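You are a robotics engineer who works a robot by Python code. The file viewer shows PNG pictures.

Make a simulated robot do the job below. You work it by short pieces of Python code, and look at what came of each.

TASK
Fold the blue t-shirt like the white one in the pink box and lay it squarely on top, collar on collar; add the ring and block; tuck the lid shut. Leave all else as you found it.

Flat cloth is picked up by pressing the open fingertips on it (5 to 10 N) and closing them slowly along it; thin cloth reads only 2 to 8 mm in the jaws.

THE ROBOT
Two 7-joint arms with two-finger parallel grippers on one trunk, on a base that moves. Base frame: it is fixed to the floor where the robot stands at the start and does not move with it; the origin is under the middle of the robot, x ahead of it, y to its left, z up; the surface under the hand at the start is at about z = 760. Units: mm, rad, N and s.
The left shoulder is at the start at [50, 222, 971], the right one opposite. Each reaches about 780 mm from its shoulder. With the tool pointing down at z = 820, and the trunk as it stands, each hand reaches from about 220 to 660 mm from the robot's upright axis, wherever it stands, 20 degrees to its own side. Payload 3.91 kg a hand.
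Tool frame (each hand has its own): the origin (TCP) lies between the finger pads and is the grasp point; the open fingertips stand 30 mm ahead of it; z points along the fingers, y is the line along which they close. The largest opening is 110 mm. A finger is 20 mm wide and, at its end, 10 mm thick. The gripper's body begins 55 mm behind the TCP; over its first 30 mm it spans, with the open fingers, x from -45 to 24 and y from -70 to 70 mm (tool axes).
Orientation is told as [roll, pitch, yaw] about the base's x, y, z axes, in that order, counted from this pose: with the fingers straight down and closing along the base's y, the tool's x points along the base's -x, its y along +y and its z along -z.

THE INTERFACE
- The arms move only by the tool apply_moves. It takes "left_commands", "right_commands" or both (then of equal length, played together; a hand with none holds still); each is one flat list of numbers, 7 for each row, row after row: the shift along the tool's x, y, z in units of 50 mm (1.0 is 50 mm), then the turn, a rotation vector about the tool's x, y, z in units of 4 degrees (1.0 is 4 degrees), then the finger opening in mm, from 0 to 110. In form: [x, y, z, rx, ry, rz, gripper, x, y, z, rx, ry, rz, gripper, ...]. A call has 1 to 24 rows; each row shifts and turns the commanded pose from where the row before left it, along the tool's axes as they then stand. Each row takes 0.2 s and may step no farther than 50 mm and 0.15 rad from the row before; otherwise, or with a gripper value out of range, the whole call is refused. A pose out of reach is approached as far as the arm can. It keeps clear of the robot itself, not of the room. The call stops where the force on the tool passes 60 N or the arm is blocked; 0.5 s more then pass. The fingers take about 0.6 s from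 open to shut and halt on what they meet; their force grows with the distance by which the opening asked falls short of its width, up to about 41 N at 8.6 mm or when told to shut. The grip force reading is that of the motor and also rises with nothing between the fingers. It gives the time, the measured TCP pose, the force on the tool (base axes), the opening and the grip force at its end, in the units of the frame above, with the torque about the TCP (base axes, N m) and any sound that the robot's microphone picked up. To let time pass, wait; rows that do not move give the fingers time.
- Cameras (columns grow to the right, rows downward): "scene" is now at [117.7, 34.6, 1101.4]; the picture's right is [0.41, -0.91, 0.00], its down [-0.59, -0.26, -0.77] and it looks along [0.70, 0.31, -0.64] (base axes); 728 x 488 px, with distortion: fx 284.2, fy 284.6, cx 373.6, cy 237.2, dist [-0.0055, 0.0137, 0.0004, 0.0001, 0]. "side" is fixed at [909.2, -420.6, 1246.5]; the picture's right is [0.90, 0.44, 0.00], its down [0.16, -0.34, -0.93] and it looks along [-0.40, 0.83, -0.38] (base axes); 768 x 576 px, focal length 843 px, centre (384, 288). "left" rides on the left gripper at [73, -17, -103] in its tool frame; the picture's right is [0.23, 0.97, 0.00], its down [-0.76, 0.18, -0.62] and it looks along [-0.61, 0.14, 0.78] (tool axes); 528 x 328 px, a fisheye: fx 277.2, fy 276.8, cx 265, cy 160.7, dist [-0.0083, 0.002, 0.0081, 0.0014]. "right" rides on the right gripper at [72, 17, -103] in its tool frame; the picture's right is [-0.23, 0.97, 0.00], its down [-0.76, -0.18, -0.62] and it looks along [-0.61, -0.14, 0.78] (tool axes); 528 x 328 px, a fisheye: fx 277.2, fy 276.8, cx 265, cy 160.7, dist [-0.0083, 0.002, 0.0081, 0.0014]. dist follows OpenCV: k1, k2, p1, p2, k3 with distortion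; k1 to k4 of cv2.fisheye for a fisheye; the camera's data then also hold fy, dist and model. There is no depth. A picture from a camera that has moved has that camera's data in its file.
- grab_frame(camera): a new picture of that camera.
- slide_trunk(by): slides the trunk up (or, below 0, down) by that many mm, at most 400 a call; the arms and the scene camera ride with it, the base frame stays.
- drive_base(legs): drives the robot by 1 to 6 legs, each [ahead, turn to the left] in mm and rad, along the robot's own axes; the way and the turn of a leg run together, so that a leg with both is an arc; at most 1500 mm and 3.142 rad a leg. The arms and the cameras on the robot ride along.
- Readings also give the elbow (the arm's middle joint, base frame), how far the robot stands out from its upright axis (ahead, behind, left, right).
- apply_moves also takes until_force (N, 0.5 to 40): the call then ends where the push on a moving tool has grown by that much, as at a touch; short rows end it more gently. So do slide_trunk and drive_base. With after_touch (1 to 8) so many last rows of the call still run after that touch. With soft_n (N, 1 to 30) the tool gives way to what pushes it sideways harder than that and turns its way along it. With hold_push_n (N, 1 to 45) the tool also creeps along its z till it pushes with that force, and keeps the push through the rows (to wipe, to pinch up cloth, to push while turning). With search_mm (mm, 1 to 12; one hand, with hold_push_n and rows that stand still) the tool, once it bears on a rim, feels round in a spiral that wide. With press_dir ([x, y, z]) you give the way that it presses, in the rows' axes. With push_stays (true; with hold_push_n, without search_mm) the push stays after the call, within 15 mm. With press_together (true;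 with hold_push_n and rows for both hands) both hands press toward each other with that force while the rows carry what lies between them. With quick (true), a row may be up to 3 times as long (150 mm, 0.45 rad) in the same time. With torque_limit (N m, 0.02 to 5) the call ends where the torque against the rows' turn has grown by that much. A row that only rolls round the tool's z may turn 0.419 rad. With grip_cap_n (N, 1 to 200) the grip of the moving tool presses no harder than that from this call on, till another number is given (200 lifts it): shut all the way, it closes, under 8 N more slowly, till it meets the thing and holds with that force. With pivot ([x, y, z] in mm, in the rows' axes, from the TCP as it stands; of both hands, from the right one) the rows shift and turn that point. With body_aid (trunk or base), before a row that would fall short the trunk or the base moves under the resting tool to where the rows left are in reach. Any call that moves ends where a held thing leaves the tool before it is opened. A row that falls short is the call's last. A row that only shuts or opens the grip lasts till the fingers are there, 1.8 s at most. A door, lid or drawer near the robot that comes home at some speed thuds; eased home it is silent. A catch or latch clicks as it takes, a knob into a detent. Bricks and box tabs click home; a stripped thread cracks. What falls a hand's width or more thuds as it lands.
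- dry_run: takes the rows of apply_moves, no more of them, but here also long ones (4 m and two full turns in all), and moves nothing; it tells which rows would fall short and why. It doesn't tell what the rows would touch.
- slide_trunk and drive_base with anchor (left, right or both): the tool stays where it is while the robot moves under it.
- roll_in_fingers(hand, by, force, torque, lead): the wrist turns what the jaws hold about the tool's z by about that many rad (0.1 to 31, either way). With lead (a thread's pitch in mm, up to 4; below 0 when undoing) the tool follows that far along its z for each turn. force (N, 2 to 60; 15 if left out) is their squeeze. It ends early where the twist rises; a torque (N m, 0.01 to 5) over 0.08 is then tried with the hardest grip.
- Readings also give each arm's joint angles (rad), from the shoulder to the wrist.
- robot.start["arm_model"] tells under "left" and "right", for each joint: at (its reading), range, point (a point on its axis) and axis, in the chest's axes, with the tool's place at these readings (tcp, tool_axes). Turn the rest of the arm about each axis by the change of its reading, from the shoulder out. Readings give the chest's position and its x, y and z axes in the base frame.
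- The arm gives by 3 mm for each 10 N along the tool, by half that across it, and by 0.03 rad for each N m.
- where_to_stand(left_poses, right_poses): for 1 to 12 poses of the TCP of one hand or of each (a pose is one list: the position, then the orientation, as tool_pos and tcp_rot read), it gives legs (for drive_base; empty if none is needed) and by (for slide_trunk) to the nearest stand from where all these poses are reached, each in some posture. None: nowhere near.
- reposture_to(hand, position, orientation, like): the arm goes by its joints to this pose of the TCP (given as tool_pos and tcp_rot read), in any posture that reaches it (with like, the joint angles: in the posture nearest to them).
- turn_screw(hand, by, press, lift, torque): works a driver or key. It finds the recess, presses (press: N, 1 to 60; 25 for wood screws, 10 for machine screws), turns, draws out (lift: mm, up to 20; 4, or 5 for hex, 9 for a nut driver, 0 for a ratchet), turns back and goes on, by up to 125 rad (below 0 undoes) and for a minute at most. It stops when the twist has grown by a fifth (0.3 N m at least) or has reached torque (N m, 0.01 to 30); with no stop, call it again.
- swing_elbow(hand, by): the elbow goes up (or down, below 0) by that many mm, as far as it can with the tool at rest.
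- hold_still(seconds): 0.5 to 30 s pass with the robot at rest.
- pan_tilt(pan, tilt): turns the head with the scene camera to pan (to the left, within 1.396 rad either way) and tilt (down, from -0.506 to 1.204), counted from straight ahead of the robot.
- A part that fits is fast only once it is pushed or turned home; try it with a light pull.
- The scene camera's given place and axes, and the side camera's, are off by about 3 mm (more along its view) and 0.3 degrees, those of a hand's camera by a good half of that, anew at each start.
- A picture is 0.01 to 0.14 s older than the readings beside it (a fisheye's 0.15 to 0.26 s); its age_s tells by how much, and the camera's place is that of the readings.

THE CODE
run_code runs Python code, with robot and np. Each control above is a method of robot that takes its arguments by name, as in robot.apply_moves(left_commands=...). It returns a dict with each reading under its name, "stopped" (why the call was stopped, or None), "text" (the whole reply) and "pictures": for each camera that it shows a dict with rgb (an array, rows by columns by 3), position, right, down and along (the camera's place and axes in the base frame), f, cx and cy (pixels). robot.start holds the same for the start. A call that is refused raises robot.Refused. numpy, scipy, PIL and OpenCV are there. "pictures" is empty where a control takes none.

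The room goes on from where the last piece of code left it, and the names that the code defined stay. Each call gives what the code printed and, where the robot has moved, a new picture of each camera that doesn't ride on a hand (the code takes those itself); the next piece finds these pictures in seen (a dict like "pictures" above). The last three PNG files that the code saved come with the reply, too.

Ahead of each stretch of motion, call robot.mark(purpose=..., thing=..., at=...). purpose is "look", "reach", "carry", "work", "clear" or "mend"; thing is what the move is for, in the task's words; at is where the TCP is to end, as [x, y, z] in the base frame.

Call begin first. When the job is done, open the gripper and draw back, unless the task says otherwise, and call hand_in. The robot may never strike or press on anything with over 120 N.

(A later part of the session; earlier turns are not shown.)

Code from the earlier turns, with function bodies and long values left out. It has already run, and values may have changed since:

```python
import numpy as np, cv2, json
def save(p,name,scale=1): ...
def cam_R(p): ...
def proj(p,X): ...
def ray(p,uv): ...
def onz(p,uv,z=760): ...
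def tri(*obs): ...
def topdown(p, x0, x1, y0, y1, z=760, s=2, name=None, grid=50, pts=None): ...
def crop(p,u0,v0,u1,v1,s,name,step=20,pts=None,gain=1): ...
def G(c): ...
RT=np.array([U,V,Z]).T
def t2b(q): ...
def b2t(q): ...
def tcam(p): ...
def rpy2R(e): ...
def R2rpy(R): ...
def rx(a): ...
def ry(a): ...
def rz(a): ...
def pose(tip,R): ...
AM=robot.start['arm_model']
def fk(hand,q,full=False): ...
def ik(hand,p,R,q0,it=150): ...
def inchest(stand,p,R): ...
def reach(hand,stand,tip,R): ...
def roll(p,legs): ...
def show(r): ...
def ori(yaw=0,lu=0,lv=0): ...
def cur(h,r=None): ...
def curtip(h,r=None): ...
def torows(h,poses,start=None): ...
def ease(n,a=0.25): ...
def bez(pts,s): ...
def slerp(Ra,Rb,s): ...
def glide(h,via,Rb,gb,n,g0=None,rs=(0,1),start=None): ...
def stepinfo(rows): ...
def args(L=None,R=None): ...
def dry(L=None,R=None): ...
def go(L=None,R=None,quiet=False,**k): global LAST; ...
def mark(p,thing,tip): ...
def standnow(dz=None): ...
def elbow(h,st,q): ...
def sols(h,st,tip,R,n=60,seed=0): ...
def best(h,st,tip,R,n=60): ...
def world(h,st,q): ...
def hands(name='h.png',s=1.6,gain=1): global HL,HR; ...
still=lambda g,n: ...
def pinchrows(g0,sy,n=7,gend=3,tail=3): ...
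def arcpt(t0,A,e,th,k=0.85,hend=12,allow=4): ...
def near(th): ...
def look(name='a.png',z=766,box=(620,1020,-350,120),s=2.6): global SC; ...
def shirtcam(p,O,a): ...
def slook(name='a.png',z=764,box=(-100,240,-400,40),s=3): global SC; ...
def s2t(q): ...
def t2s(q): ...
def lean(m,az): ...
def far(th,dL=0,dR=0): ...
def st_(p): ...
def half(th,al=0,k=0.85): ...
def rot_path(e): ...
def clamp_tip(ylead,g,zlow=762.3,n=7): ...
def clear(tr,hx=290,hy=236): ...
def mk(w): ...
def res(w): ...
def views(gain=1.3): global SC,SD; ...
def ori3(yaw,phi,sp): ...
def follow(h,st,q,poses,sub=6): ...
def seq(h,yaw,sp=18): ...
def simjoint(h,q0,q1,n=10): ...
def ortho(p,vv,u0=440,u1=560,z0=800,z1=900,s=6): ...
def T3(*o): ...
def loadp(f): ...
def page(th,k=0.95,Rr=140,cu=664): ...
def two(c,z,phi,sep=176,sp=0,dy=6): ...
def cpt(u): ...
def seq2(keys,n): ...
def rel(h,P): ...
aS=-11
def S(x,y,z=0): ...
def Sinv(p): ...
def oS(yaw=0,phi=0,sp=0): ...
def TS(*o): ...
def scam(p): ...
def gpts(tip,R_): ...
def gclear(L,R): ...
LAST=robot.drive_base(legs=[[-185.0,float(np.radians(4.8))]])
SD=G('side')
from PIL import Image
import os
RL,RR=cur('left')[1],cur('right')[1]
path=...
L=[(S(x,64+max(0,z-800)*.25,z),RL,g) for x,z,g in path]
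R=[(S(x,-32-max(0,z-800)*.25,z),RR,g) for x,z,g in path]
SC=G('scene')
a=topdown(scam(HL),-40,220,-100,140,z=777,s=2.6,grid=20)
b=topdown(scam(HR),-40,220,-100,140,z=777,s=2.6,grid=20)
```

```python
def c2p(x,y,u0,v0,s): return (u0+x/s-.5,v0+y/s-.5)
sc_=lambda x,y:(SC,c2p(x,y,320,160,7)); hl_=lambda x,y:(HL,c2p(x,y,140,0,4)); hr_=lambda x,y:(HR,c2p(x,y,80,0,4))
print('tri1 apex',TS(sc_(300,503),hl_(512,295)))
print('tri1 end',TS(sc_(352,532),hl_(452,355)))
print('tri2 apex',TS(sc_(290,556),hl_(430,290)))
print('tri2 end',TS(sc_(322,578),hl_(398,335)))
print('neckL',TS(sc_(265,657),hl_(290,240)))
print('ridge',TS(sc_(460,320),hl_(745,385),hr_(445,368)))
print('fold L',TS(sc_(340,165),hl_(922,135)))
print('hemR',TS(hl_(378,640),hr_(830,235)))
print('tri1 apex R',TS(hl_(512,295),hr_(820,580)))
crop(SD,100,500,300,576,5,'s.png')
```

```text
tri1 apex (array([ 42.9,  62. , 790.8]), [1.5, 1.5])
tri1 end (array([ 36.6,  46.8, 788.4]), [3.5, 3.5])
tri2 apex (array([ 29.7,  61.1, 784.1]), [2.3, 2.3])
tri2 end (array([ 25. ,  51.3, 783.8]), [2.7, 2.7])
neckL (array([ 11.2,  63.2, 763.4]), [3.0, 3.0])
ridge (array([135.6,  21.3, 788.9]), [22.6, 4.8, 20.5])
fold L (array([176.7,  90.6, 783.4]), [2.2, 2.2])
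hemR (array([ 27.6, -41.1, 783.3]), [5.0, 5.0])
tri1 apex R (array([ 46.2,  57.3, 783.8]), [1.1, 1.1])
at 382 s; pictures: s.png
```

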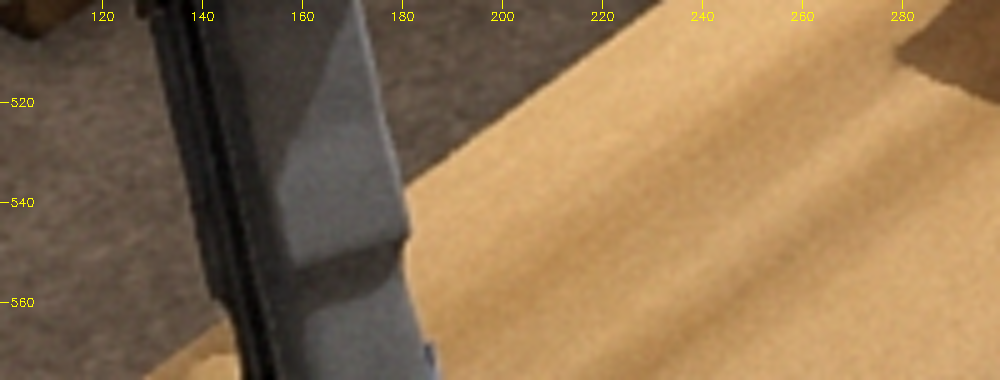

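```python
qL=np.array(LAST['left_joint angles']);qR=np.array(LAST['right_joint angles'])
print(np.round(qL,2),np.round(qR,2));print(np.round(np.array(AM['left']['range']),2).tolist());print(np.round(np.array(AM['right']['range']),2).tolist())
print(LAST['stands out'],LAST['trunk travel left (down, up)'])
vc=0
for su,dz in[(105,96),(105,0),(50,96),(50,0),(0,96),(0,0),(-30,0)]:
    st=(su,-11-(105-su)*.085,4.9,dz)
    print('stand',st)
    for h,sg,q,yaw in(('left',1,qL,-90),('right',-1,qR,90)):
        P=[(curtip(h),cur(h)[1])]
        if su==105 and dz==96: pass
        P=[((505,vc+sg*44,790),ori3(yaw,38,-sg*11)),((470,vc+sg*50,830),ori3(yaw,55,-sg*11)),((410,vc+sg*52,770),ori3(yaw,88,-sg*12)),((470,vc+sg*42,765),ori3(yaw,88,-sg*12)),((480,vc+sg*42,860),ori3(yaw,70,-sg*12)),((520,vc+sg*42,980),ori3(yaw,30,-sg*12))]
        o=follow(h,st,q,P)
        print(h,[(e,a) for _,e,a,_ in o]);print('    ',o[2][0],o[2][3],o[3][0],o[3][3])
```

```text
[ 1.4  0.7 -1.6  2.4  0.7 -1.2 -0.2] [ 1.4  0.5 -1.7  2.4  0.7 -1.8  0.6]
[[-1.15, 2.97], [-0.4, 2.57], [-2.57, 2.57], [0.03, 2.51], [-2.86, 2.86], [-2.01, 2.01], [-3.0, 3.0]]
[[-1.15, 2.97], [-0.4, 2.57], [-2.57, 2.57], [0.03, 2.51], [-2.86, 2.86], [-2.01, 2.01], [-3.0, 3.0]]
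[420.0, 290.0, 470.0, 410.0] [-310.0, 173.0]
stand (105, -11.0, 4.9, 96)
left [(np.float64(0.0), np.float64(0.0)), (np.float64(3.1), np.float64(0.1)), (np.float64(0.1), np.float64(0.0)), (np.float64(0.2), np.float64(0.0)), (np.float64(0.1), np.float64(0.0)), (np.float64(0.1), np.float64(0.0))]
     [0.29, 0.64, -1.7, 2.13, -1.35, -1.36, 0.11] [190.0, 382.0, 827.0] [0.19, 0.57, -1.4, 2.03, -1.28, -1.1, 0.07] [176.0, 363.0, 812.0]
right [(np.float64(0.2), np.float64(0.0)), (np.float64(17.1), np.float64(1.1)), (np.float64(0.1), np.float64(0.0)), (np.float64(0.2), np.float64(0.0)), (np.float64(10.7), np.float64(0.9)), (np.float64(0.1), np.float64(0.0))]
     [0.53, 0.55, -2.02, 2.13, -1.24, -1.79, 0.15] [311.0, -356.0, 835.0] [0.19, 0.59, -1.44, 2.06, -1.3, -1.31, 0.08] [237.0, -373.0, 815.0]
stand (105, -11.0, 4.9, 0)
left [(np.float64(0.1), np.float64(0.0)), (np.float64(27.9), np.float64(2.2)), (np.float64(0.1), np.float64(0.0)), (np.float64(0.0), np.float64(0.0)), (np.float64(34.6), np.float64(2.3)), (np.float64(107.7), np.float64(18.2))]
     [0.8, 0.52, -2.08, 2.46, -1.07, -1.8, -0.04] [309.0, 363.0, 779.0] [0.42, 0.59, -1.5, 2.34, -1.02, -1.32, -0.19] [230.0, 373.0, 737.0]
right [(np.float64(0.1), np.float64(0.0)), (np.float64(41.4), np.float64(3.8)), (np.float64(71.7), np.float64(10.6)), (np.float64(38.6), np.float64(7.7)), (np.float64(44.8), np.float64(3.9)), (np.float64(0.1), np.float64(0.0))]
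     [1.98, -0.35, -2.52, 2.46, 0.54, -1.96, 1.42] [422.0, -93.0, 1067.0] [2.01, -0.35, -2.52, 2.42, 0.55, -1.96, 1.4] [420.0, -93.0, 1073.0]
stand (50, -15.675, 4.9, 96)
left [(np.float64(0.0), np.float64(0.0)), (np.float64(0.0), np.float64(0.0)), (np.float64(0.2), np.float64(0.0)), (np.float64(0.2), np.float64(0.0)), (np.float64(0.0), np.float64(0.0)), (np.float64(0.1), np.float64(0.0))]
     [0.4, 0.64, -1.63, 2.08, -1.21, -1.27, 0.14] [163.0, 379.0, 836.0] [0.35, 0.55, -1.39, 1.94, -1.15, -1.06, 0.11] [161.0, 357.0, 820.0]
right [(np.float64(0.0), np.float64(0.0)), (np.float64(0.0), np.float64(0.0)), (np.float64(0.1), np.float64(0.0)), (np.float64(0.2), np.float64(0.0)), (np.float64(0.1), np.float64(0.0)), (np.float64(0.1), np.float64(0.0))]
     [0.4, 0.61, -1.69, 2.09, -1.21, -1.5, 0.13] [230.0, -379.0, 833.0] [0.24, 0.56, -1.32, 1.98, -1.19, -1.19, 0.08] [199.0, -368.0, 814.0]
stand (50, -15.675, 4.9, 0)
left [(np.float64(0.1), np.float64(0.0)), (np.float64(0.0), np.float64(0.0)), (np.float64(0.1), np.float64(0.0)), (np.float64(0.2), np.float64(0.0)), (np.float64(0.0), np.float64(0.0)), (np.float64(0.1), np.float64(0.0))]
     [0.83, 0.61, -1.89, 2.39, -0.92, -1.59, 0.01] [250.0, 381.0, 795.0] [0.55, 0.59, -1.44, 2.24, -0.86, -1.24, -0.13] [205.0, 372.0, 754.0]
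right [(np.float64(0.1), np.float64(0.0)), (np.float64(6.7), np.float64(0.5)), (np.float64(39.6), np.float64(7.9)), (np.float64(42.7), np.float64(5.5)), (np.float64(12.7), np.float64(0.8)), (np.float64(0.1), np.float64(0.0))]
     [2.03, -0.35, -2.52, 2.46, 0.56, -1.96, 1.43] [362.0, -98.0, 1080.0] [1.97, -0.35, -2.52, 2.3, 0.55, -1.96, 1.35] [368.0, -98.0, 1064.0]
stand (0, -19.925, 4.9, 96)
left [(np.float64(0.1), np.float64(0.0)), (np.float64(0.0), np.float64(0.0)), (np.float64(0.1), np.float64(0.0)), (np.float64(0.2), np.float64(0.0)), (np.float64(0.0), np.float64(0.0)), (np.float64(0.2), np.float64(0.0))]
     [0.51, 0.62, -1.59, 2.0, -1.1, -1.2, 0.19] [140.0, 373.0, 846.0] [0.48, 0.53, -1.4, 1.83, -1.06, -1.0, 0.16] [146.0, 348.0, 832.0]
right [(np.float64(0.1), np.float64(0.0)), (np.float64(0.0), np.float64(0.0)), (np.float64(0.1), np.float64(0.0)), (np.float64(0.2), np.float64(0.0)), (np.float64(0.0), np.float64(0.0)), (np.float64(0.2), np.float64(0.0))]
     [0.45, 0.61, -1.58, 2.02, -1.11, -1.38, 0.15] [194.0, -380.0, 838.0] [0.38, 0.54, -1.32, 1.87, -1.09, -1.14, 0.11] [183.0, -363.0, 822.0]
stand (0, -19.925, 4.9, 0)
left [(np.float64(0.0), np.float64(0.0)), (np.float64(0.0), np.float64(0.0)), (np.float64(0.1), np.float64(0.0)), (np.float64(0.2), np.float64(0.0)), (np.float64(0.0), np.float64(0.0)), (np.float64(0.1), np.float64(0.0))]
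     [0.82, 0.65, -1.72, 2.3, -0.82, -1.41, 0.03] [195.0, 386.0, 800.0] [0.67, 0.59, -1.42, 2.12, -0.75, -1.16, -0.07] [182.0, 367.0, 771.0]
right [(np.float64(0.0), np.float64(0.0)), (np.float64(0.0), np.float64(0.0)), (np.float64(0.2), np.float64(0.0)), (np.float64(0.0), np.float64(0.0)), (np.float64(0.0), np.float64(0.0)), (np.float64(0.1), np.float64(0.0))]
     [0.98, 0.58, -1.93, 2.32, -0.77, -1.75, 0.12] [292.0, -366.0, 822.0] [0.63, 0.6, -1.41, 2.16, -0.8, -1.34, -0.08] [235.0, -376.0, 766.0]
stand (-30, -22.475, 4.9, 0)
left [(np.float64(0.1), np.float64(0.0)), (np.float64(0.0), np.float64(0.0)), (np.float64(0.0), np.float64(0.0)), (np.float64(0.2), np.float64(0.0)), (np.float64(0.0), np.float64(0.0)), (np.float64(0.1), np.float64(0.0))]
     [0.85, 0.66, -1.67, 2.23, -0.76, -1.33, 0.05] [172.0, 384.0, 807.0] [0.75, 0.57, -1.43, 2.03, -0.7, -1.11, -0.02] [168.0, 363.0, 783.0]
right [(np.float64(0.0), np.float64(0.0)), (np.float64(0.0), np.float64(0.0)), (np.float64(0.2), np.float64(0.0)), (np.float64(0.2), np.float64(0.0)), (np.float64(0.0), np.float64(0.0)), (np.float64(0.1), np.float64(0.0))]
     [0.92, 0.62, -1.78, 2.26, -0.75, -1.61, 0.09] [251.0, -379.0, 815.0] [0.67, 0.59, -1.37, 2.08, -0.75, -1.27, -0.06] [214.0, -374.0, 771.0]
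at 382 s; pictures: none, as the robot has not moved
```

```python
phi=25
RLp,RRp=oS(-90,phi,-12),oS(90,phi,12)
L=glide('left',[S(60,66,835),S(92,60,815),S(98,59,790)],RLp,22,8)
R=glide('right',[S(60,-32,835),S(92,-26,815),S(98,-25,790)],RRp,22,8)
print(gclear(L,R));dry(L,R)
st=standnow()
for h,P,q in(('left',L,qL),('right',R,qR)):
    o=follow(h,st,q,P[::2]+[P[-1]]);print(h,o[-1])
mark('reach','blue t-shirt',L[-1][0])
go(L,R)
LAST=robot.apply_moves(left_commands=still(22,2),right_commands=still(22,2),hold_push_n=5);show(LAST)
hands('h.png',1.9,1.2)
```

```text
[46, 42, 37, 32, 27, 22, 21, 20]
{'left_commands': (np.float64(20.4), np.float64(0.038)), 'right_commands': (np.float64(20.4), np.float64(0.038))}
every row is in reach
left ([1.27, 0.48, -1.48, 1.77, 1.04, -1.17, -0.57], np.float64(0.0), np.float64(0.0), [389.0, 355.0, 989.0])
right ([1.38, 0.61, -1.65, 2.0, 0.89, -1.32, 0.15], np.float64(0.0), np.float64(0.0), [438.0, -361.0, 1019.0])
t 384.0 stopped None
left tip [595.   32.4 789.5] z [0.37, -0.28, -0.89] y [0.89, -0.17, 0.43] F [-1.6  0.2  1.2] gap 21.2 gf 0.1 elb [ 394.4  355.  1011. ]
right tip [578.6 -49.5 789.9] z [0.45, 0.12, -0.89] y [-0.89, 0.17, -0.43] F [-0.9 -1.9  0.4] gap 21.4 gf 0.0 elb [ 440.7 -359.1 1024. ]
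stand [105.4 -10.7] 4.88 chest z 1068.3
t 384.8 stopped None
left tip [594.8  31.2 788.4] z [0.37, -0.28, -0.89] y [0.89, -0.17, 0.43] F [-2.7  0.7  1.7] gap 21.2 gf 0.0 elb [ 394.5  354.  1010. ]
right tip [579.1 -49.6 788.5] z [0.45, 0.12, -0.89] y [-0.89, 0.17, -0.43] F [-1.4 -1.   0.9] gap 21.4 gf 0.0 elb [ 440.7 -359.1 1023. ]
stand [105.4 -10.7] 4.88 chest z 1068.3
at 385 s; pictures: scene, side
```

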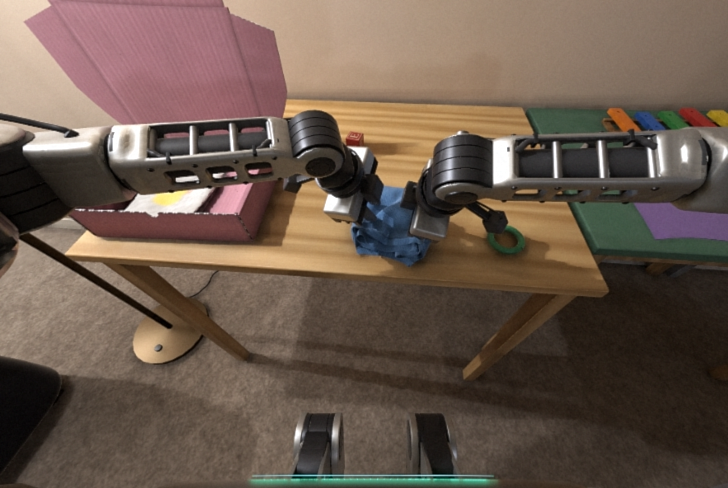

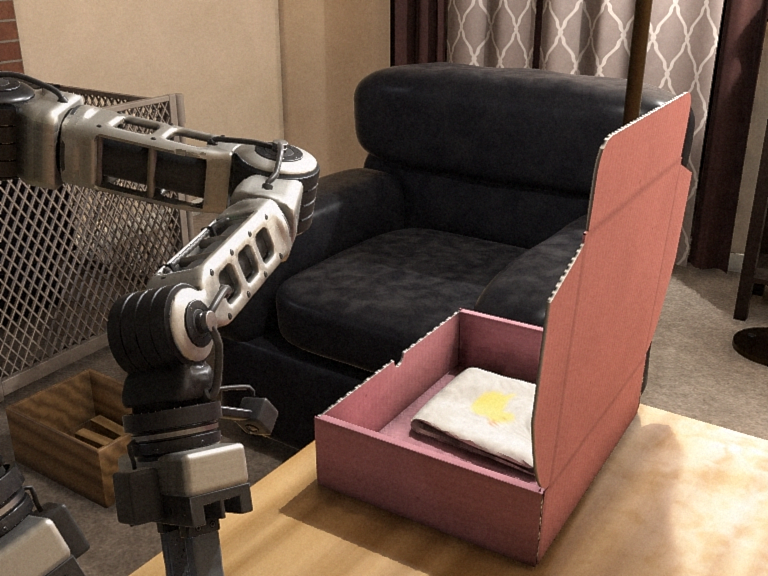

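```python
mark('work','blue t-shirt',S(98,59,778))
L=[(S(98,59,z),RLp,22) for z in(785,782,781,781,781,781,781)]
R=[(S(98,-25,z),RRp,22) for z in(785,782,781,781,781,781,781)]
go(L,R,hold_push_n=5)
hands('hh.png',1.3,1.2)
```

```text
t 386.9 stopped None
left tip [595.2  32.1 780. ] z [0.36, -0.28, -0.89] y [0.89, -0.18, 0.42] F [-1.6  1.8  3. ] gap 21.2 gf 0.2 elb [ 393.5  353.8 1006. ]
right tip [580.  -50.2 778.8] z [0.44, 0.13, -0.89] y [-0.89, 0.18, -0.42] F [-1.8 -2.3  1. ] gap 21.4 gf 0.0 elb [ 438.8 -360.4 1018. ]
stand [105.4 -10.7] 4.88 chest z 1068.3
at 388 s; pictures: scene, side, hh.png
```

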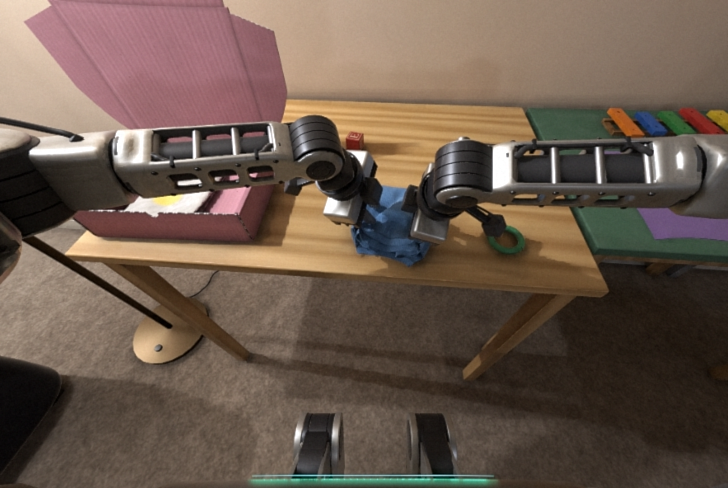

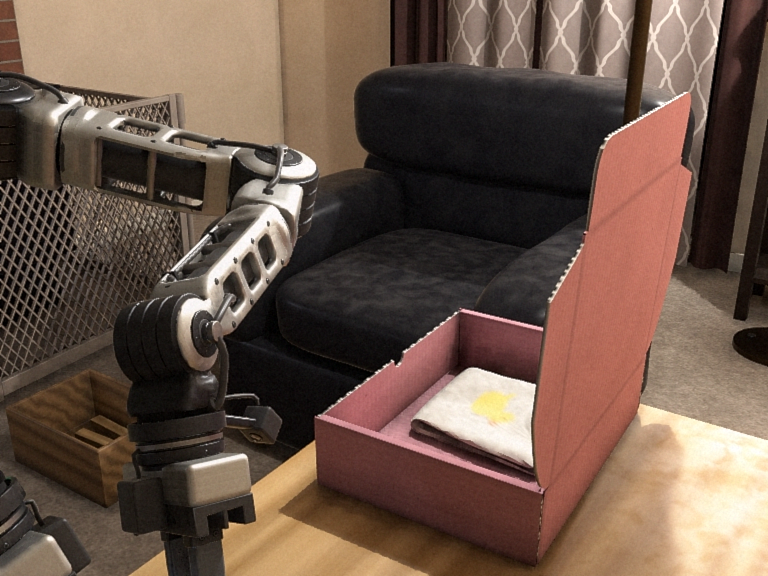

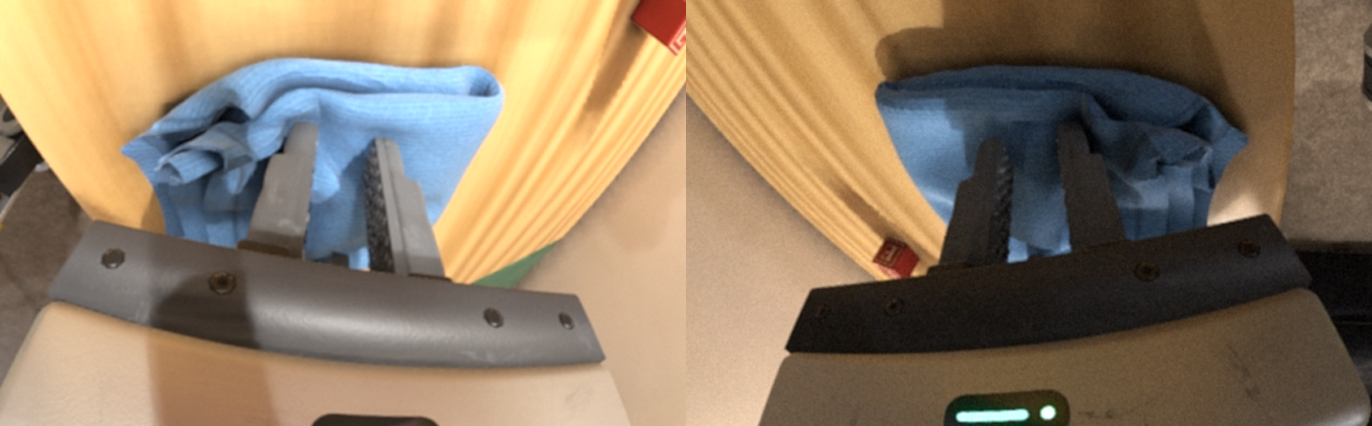

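```python
c0=S(98,17);c1=np.array([418+88,c0[1],0])
def dragpose(s,sg,z):
    a=aS*(1-s);c=c0+(c1-c0)*s
    return (c+rz(a)@np.array([0,sg*42,0])+[0,0,z],RT@rz(a)@RT.T@ori3(-sg*90,phi,-sg*12),22)
zl,zr=778,776
ss=[0,0,0.04,0.12,0.22,0.3]
L=[dragpose(s,1,zl) for s in ss];R=[dragpose(s,-1,zr) for s in ss]
mark('work','blue t-shirt',dragpose(1,1,zl)[0])
SC0=G('scene')
go(L,R)
hands('hh.png',1.3,1.2);SC=G('scene')
crop(SC0,330,160,460,300,5,'a.png');crop(SC,330,160,460,300,5,'b.png')
Image.fromarray(np.hstack([np.array(Image.open('a.png')),np.array(Image.open('b.png'))])).save('c.png');os.remove('a.png');os.remove('b.png')
```

```text
t 389.4 stopped None
left tip [567.7  33.5 778.3] z [0.39, -0.27, -0.88] y [0.9, -0.12, 0.43] F [0.6 0.6 3.8] gap 21.1 gf 0.1 elb [ 387.1  363.  1001. ]
right tip [557.5 -50.4 777.3] z [0.45, 0.15, -0.88] y [-0.89, 0.12, -0.43] F [-0.5 -1.2  5. ] gap 21.1 gf 0.0 elb [ 434.8 -367.1 1015. ]
stand [105.4 -10.7] 4.88 chest z 1068.3
at 390 s; pictures: scene, side, hh.png, c.png
```

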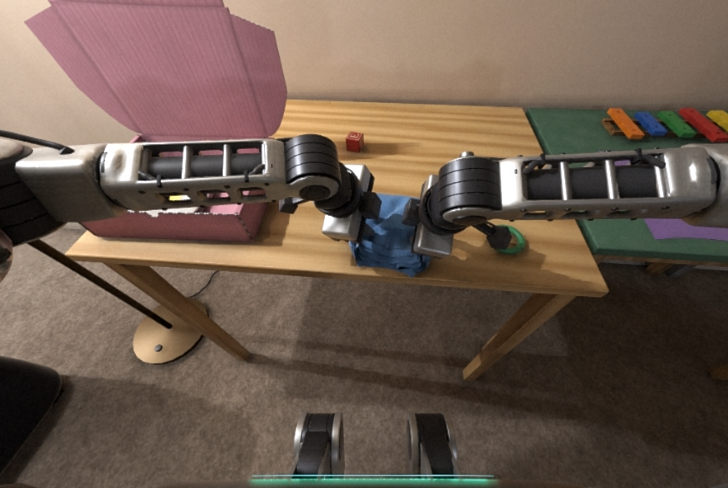

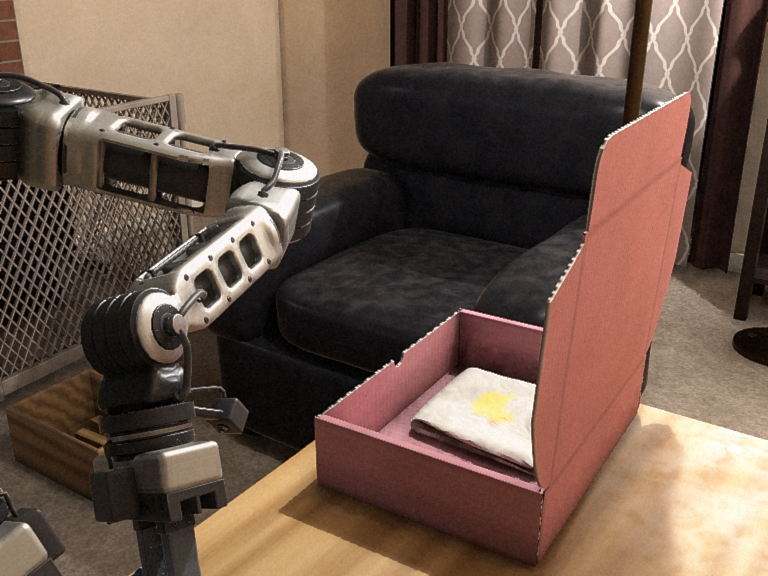

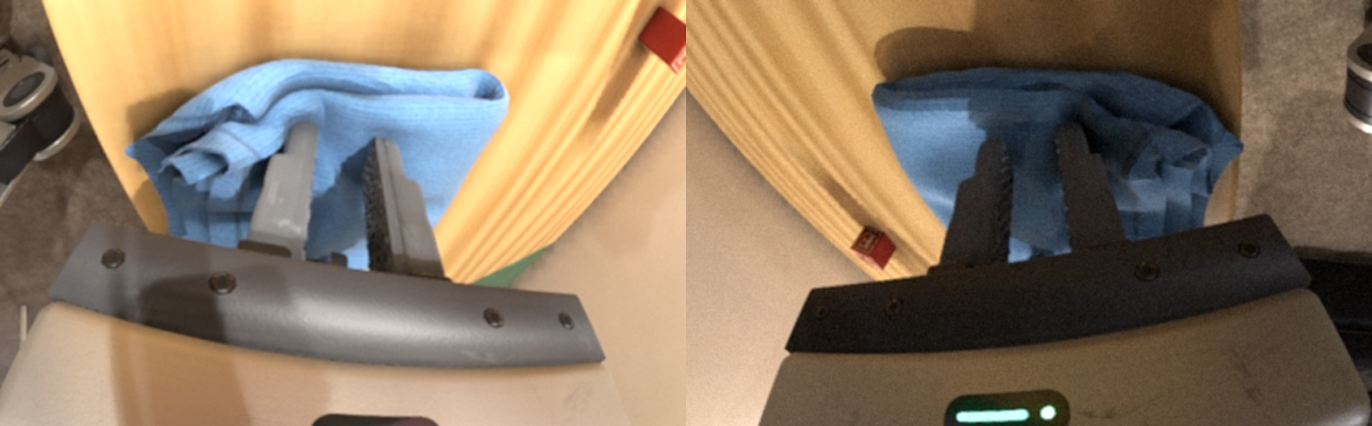

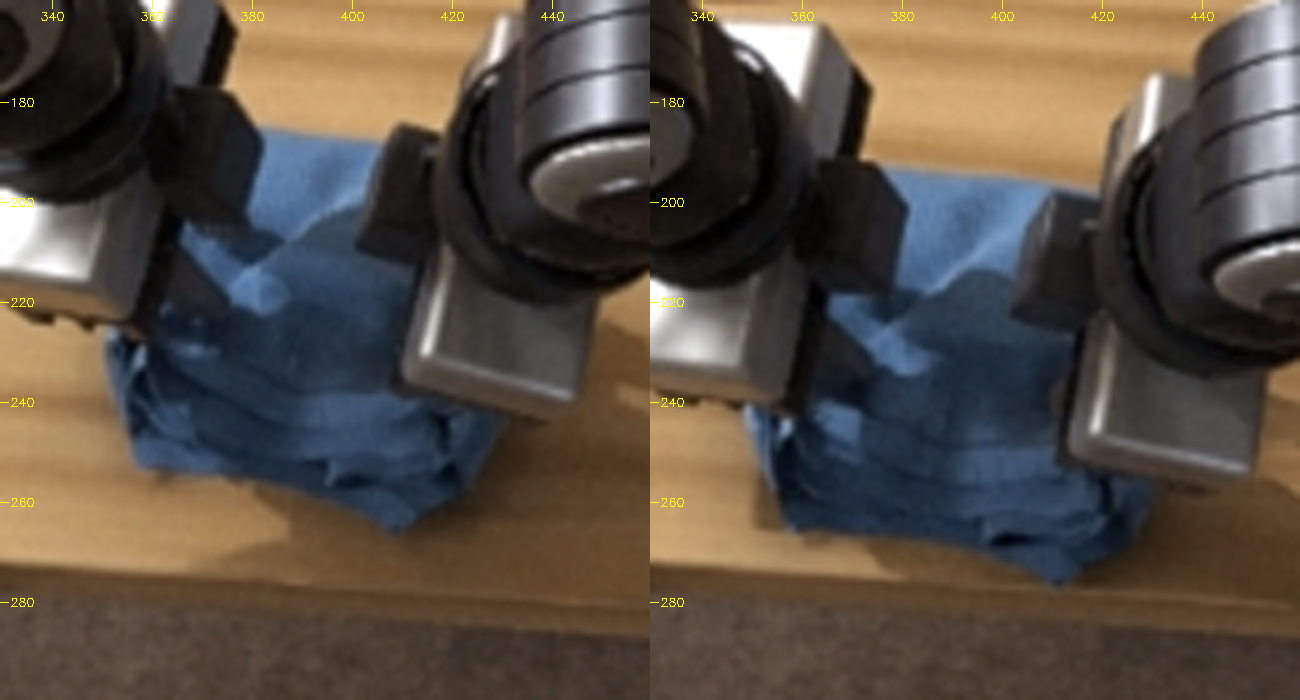

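```python
ss=0.3+0.7*ease(9)
L=[dragpose(s,1,zl-.3) for s in ss];R=[dragpose(s,-1,zr) for s in ss]
print(gclear(L,R));dry(L,R)
go(L,R)
hands('hh.png',1.3,1.2);SC=G('scene')
crop(SC,320,190,460,330,7,'c.png',gain=1.3)
```

```text
[20, 20, 20, 20, 20, 20, 20, 20, 20]
{'left_commands': (np.float64(9.3), np.float64(0.02)), 'right_commands': (np.float64(7.4), np.float64(0.02))}
every row is in reach
t 391.9 stopped None
left tip [505.8  32.6 778. ] z [0.41, -0.21, -0.89] y [0.91, -0.0, 0.42] F [0.3 0.  4. ] gap 21.1 gf 0.1 elb [382.7 365.3 989. ]
right tip [506.3 -51.7 777.1] z [0.41, 0.21, -0.89] y [-0.91, 0.0, -0.42] F [-2.1 -1.2  5.3] gap 21.1 gf 0.0 elb [ 425.2 -383.7 1012. ]
stand [105.4 -10.7] 4.88 chest z 1068.3
at 392 s; pictures: scene, side, hh.png, c.png
```

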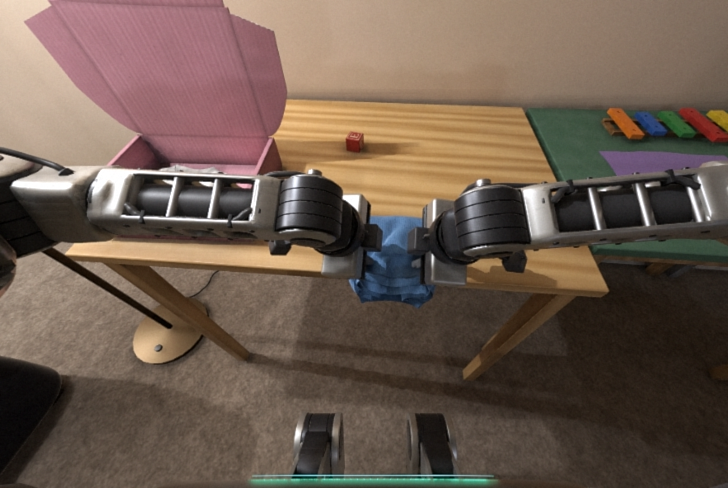

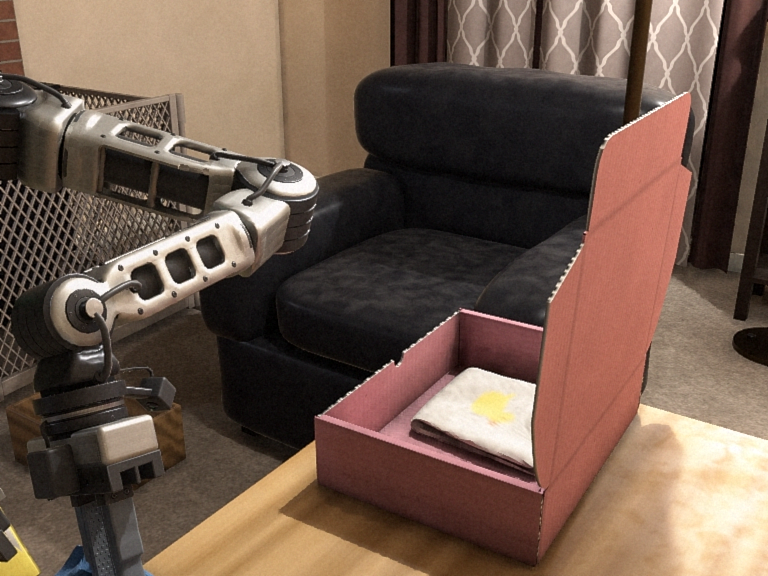

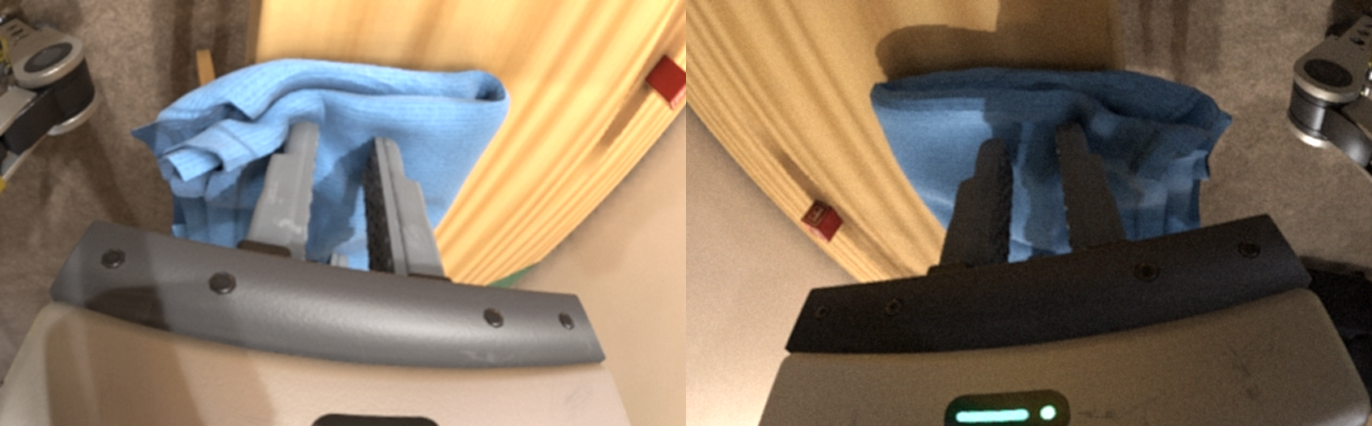

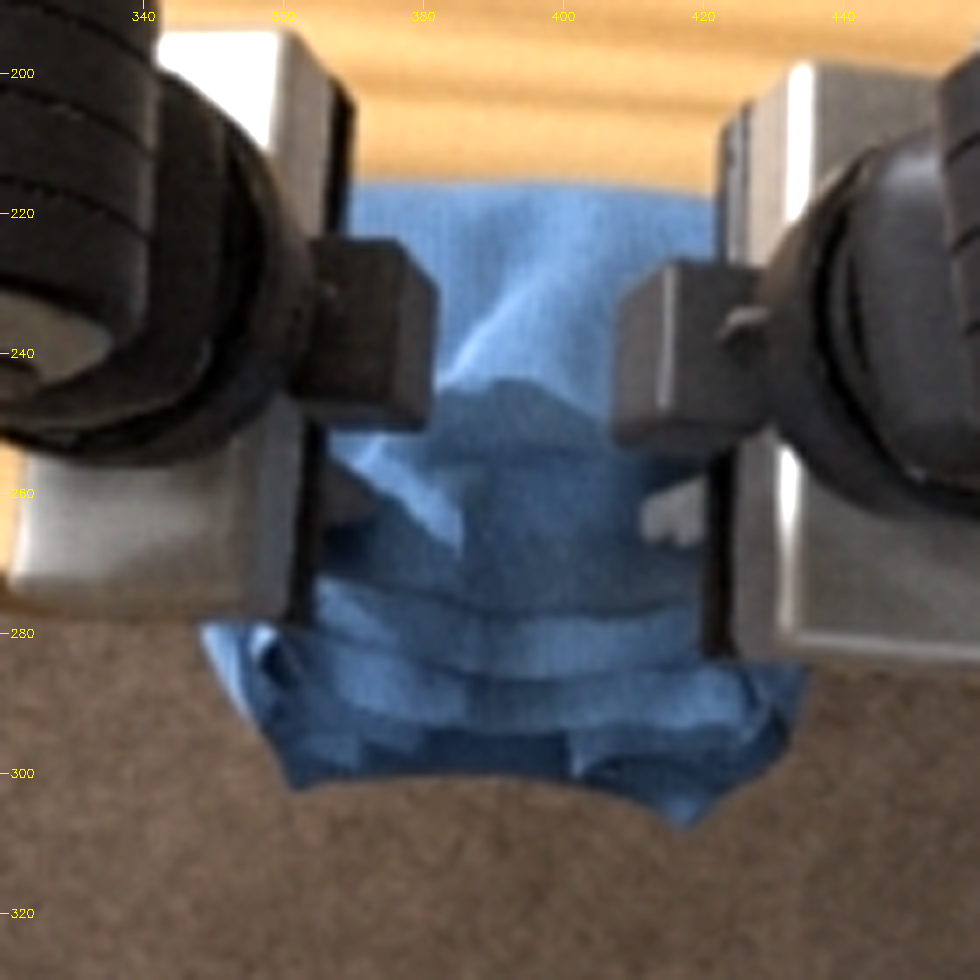

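```python
tl,tr=curtip('left'),curtip('right');RL,RR=cur('left')[1],cur('right')[1]
zz=[3,9,18,30,44,54,58]
L=[(tl+[0,max(0,z-18)*.2,z],RL,22+max(0,z-18)*.6) for z in zz];R=[(tr+[0,-max(0,z-18)*.2,z],RR,22+max(0,z-18)*.6) for z in zz]
mark('clear','blue t-shirt',L[-1][0])
go(L,R)
hands('hh.png',1.3,1.2);SC=G('scene')
crop(SC,320,190,460,330,7,'c.png',gain=1.3)
```

```text
t 394.3 stopped None
left tip [506.2  40.3 835.7] z [0.41, -0.21, -0.89] y [0.91, -0.0, 0.42] F [-1.7 -0.4 -1.3] gap 46.6 gf 0.0 elb [ 386.6  373.  1024. ]
right tip [505.  -59.1 832.6] z [0.41, 0.21, -0.89] y [-0.91, -0.01, -0.42] F [-1.7 -2.4  0. ] gap 46.9 gf 0.1 elb [ 423.7 -394.1 1045. ]
stand [105.4 -10.7] 4.88 chest z 1069.4
at 394 s; pictures: scene, side, hh.png, c.png
```

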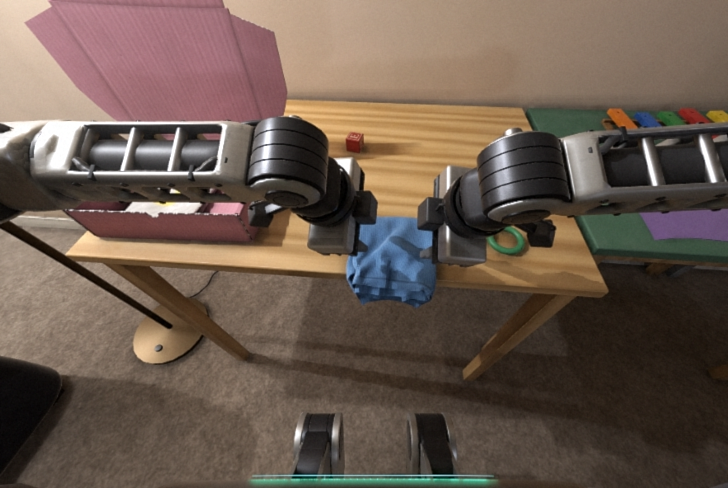

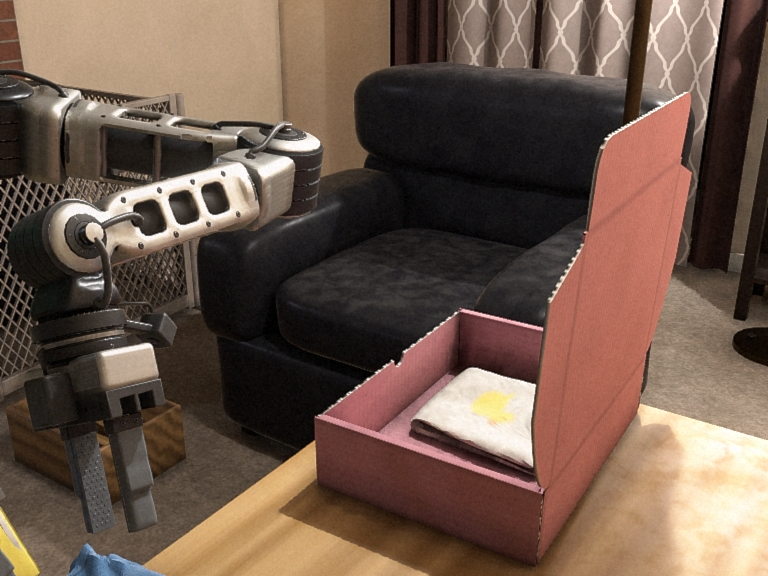

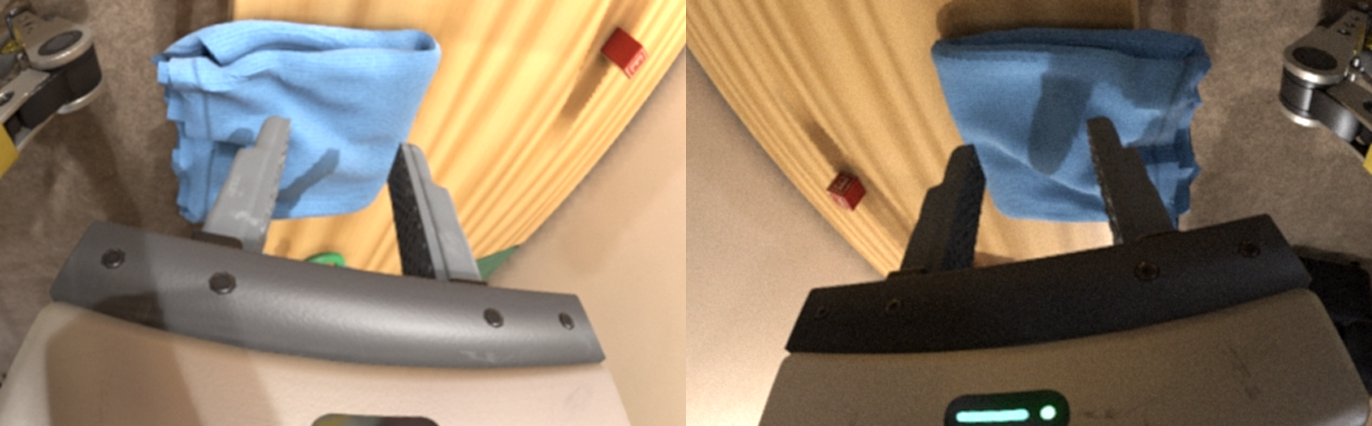

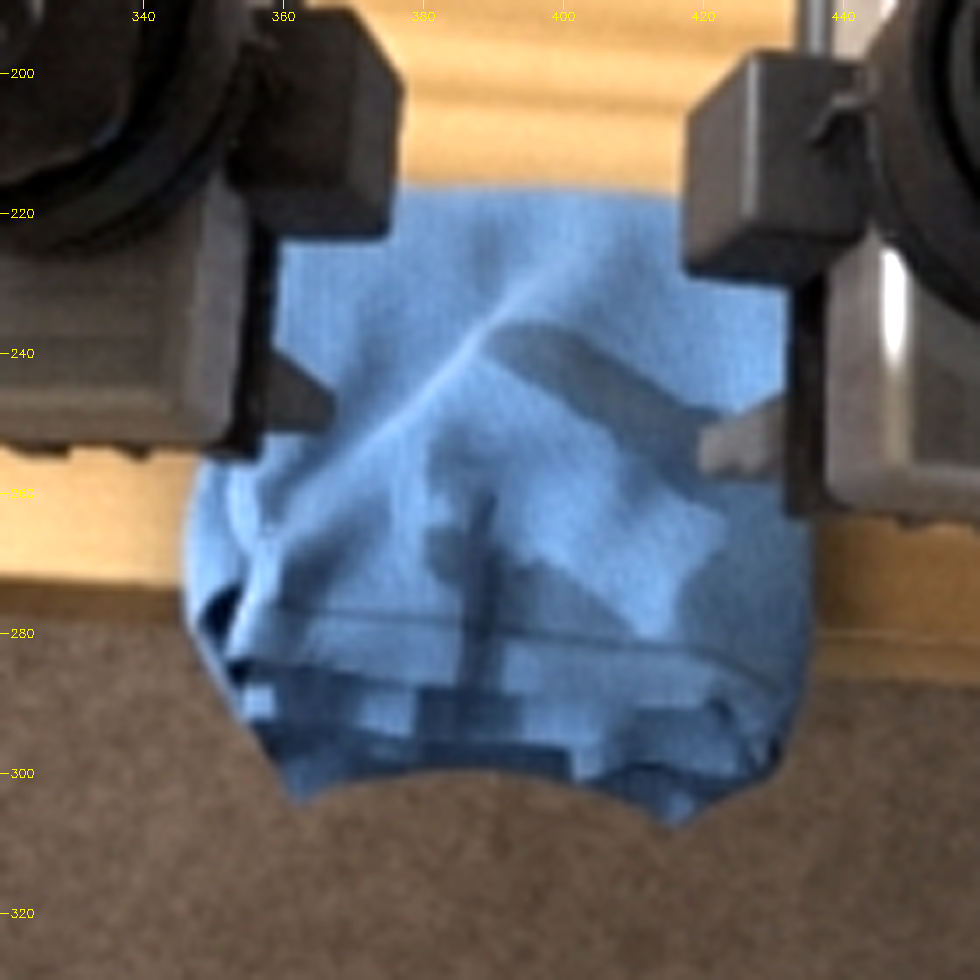

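```python
SCa,HLa,HRa=SC,HL,HR
mark('reach','blue t-shirt',(470,-9,768))
LAST=robot.drive_base(legs=[[-100,0]]);show(LAST)
hands('hh.png',1.3,1.2);SC=G('scene')
crop(SC,320,170,460,310,7,'c.png',gain=1.3)
```

```text
t 395.7 stopped None
left tip [408.8  31.5 835.6] z [0.41, -0.21, -0.89] y [0.91, -0.0, 0.42] F [-1.  -2.4  0.8] gap 46.6 gf 0.1 elb [ 288.8  364.3 1024. ]
right tip [407.9 -67.7 832.7] z [0.41, 0.21, -0.89] y [-0.91, -0.01, -0.42] F [-1.3 -2.1  0.2] gap 46.9 gf 0.1 elb [ 326.7 -401.7 1045. ]
stand [  9.  -19.2] 4.82 chest z 1069.4
at 396 s; pictures: scene, side, hh.png, c.png
```

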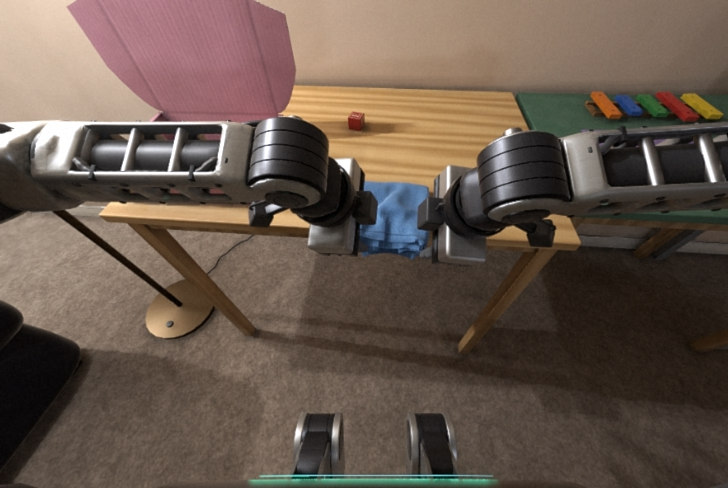

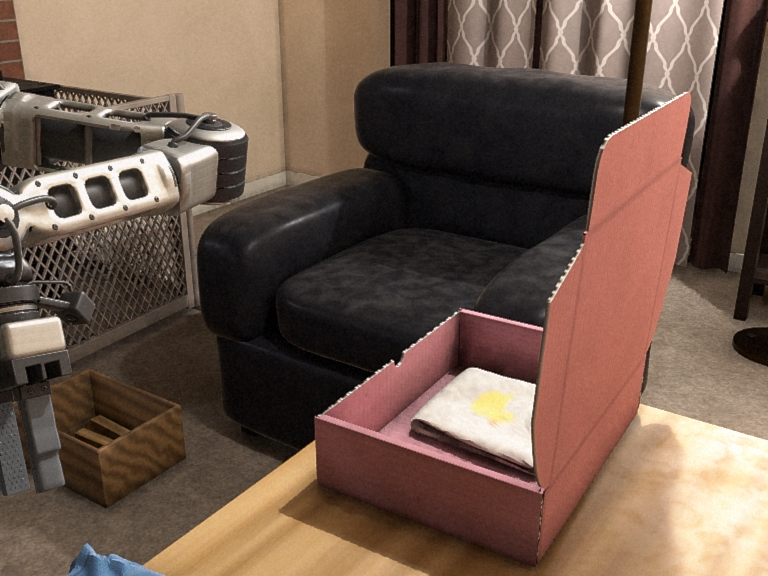

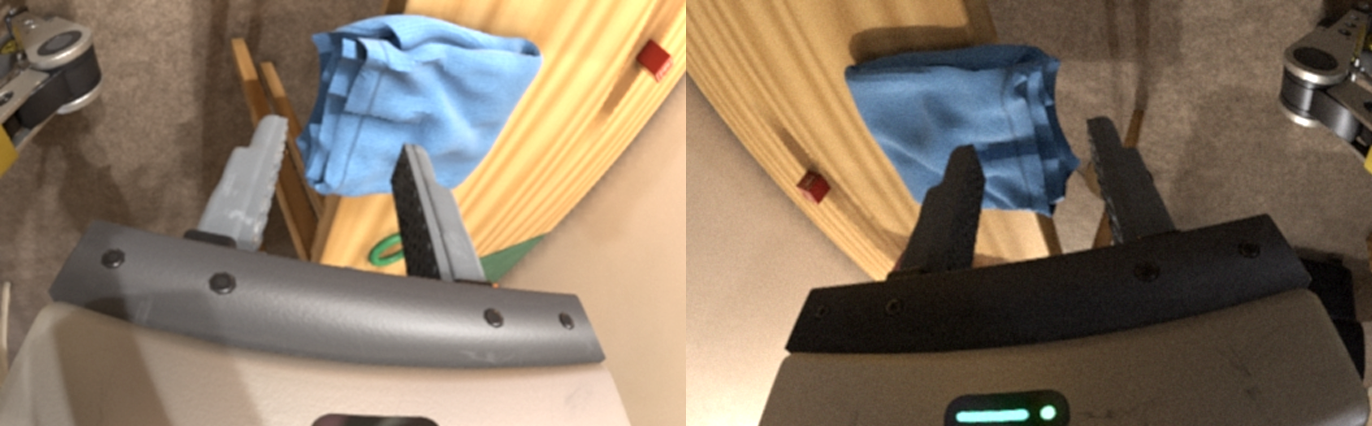

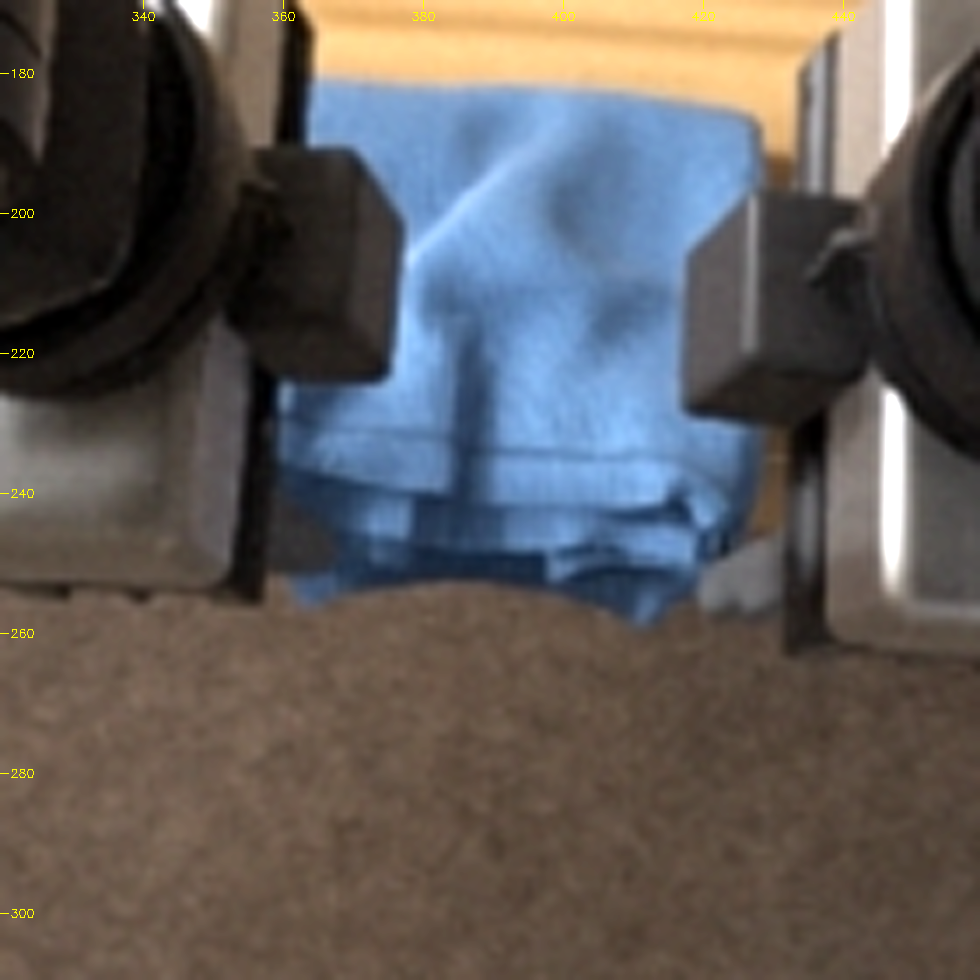

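```python
crop(HL,200,0,440,180,5,'hl.png',gain=1.0)
crop(HR,100,0,340,180,5,'hr.png',gain=2.0)
a=topdown(tcam(HL),390,630,-120,110,z=761,s=2.8,grid=20);b=topdown(tcam(HR),390,630,-120,110,z=761,s=2.8,grid=20)
Image.fromarray(np.hstack([a,np.clip(b*1.6,0,255).astype(np.uint8)])).save('td.png')
```

```text
at 396 s; pictures: hl.png, hr.png, td.png
```

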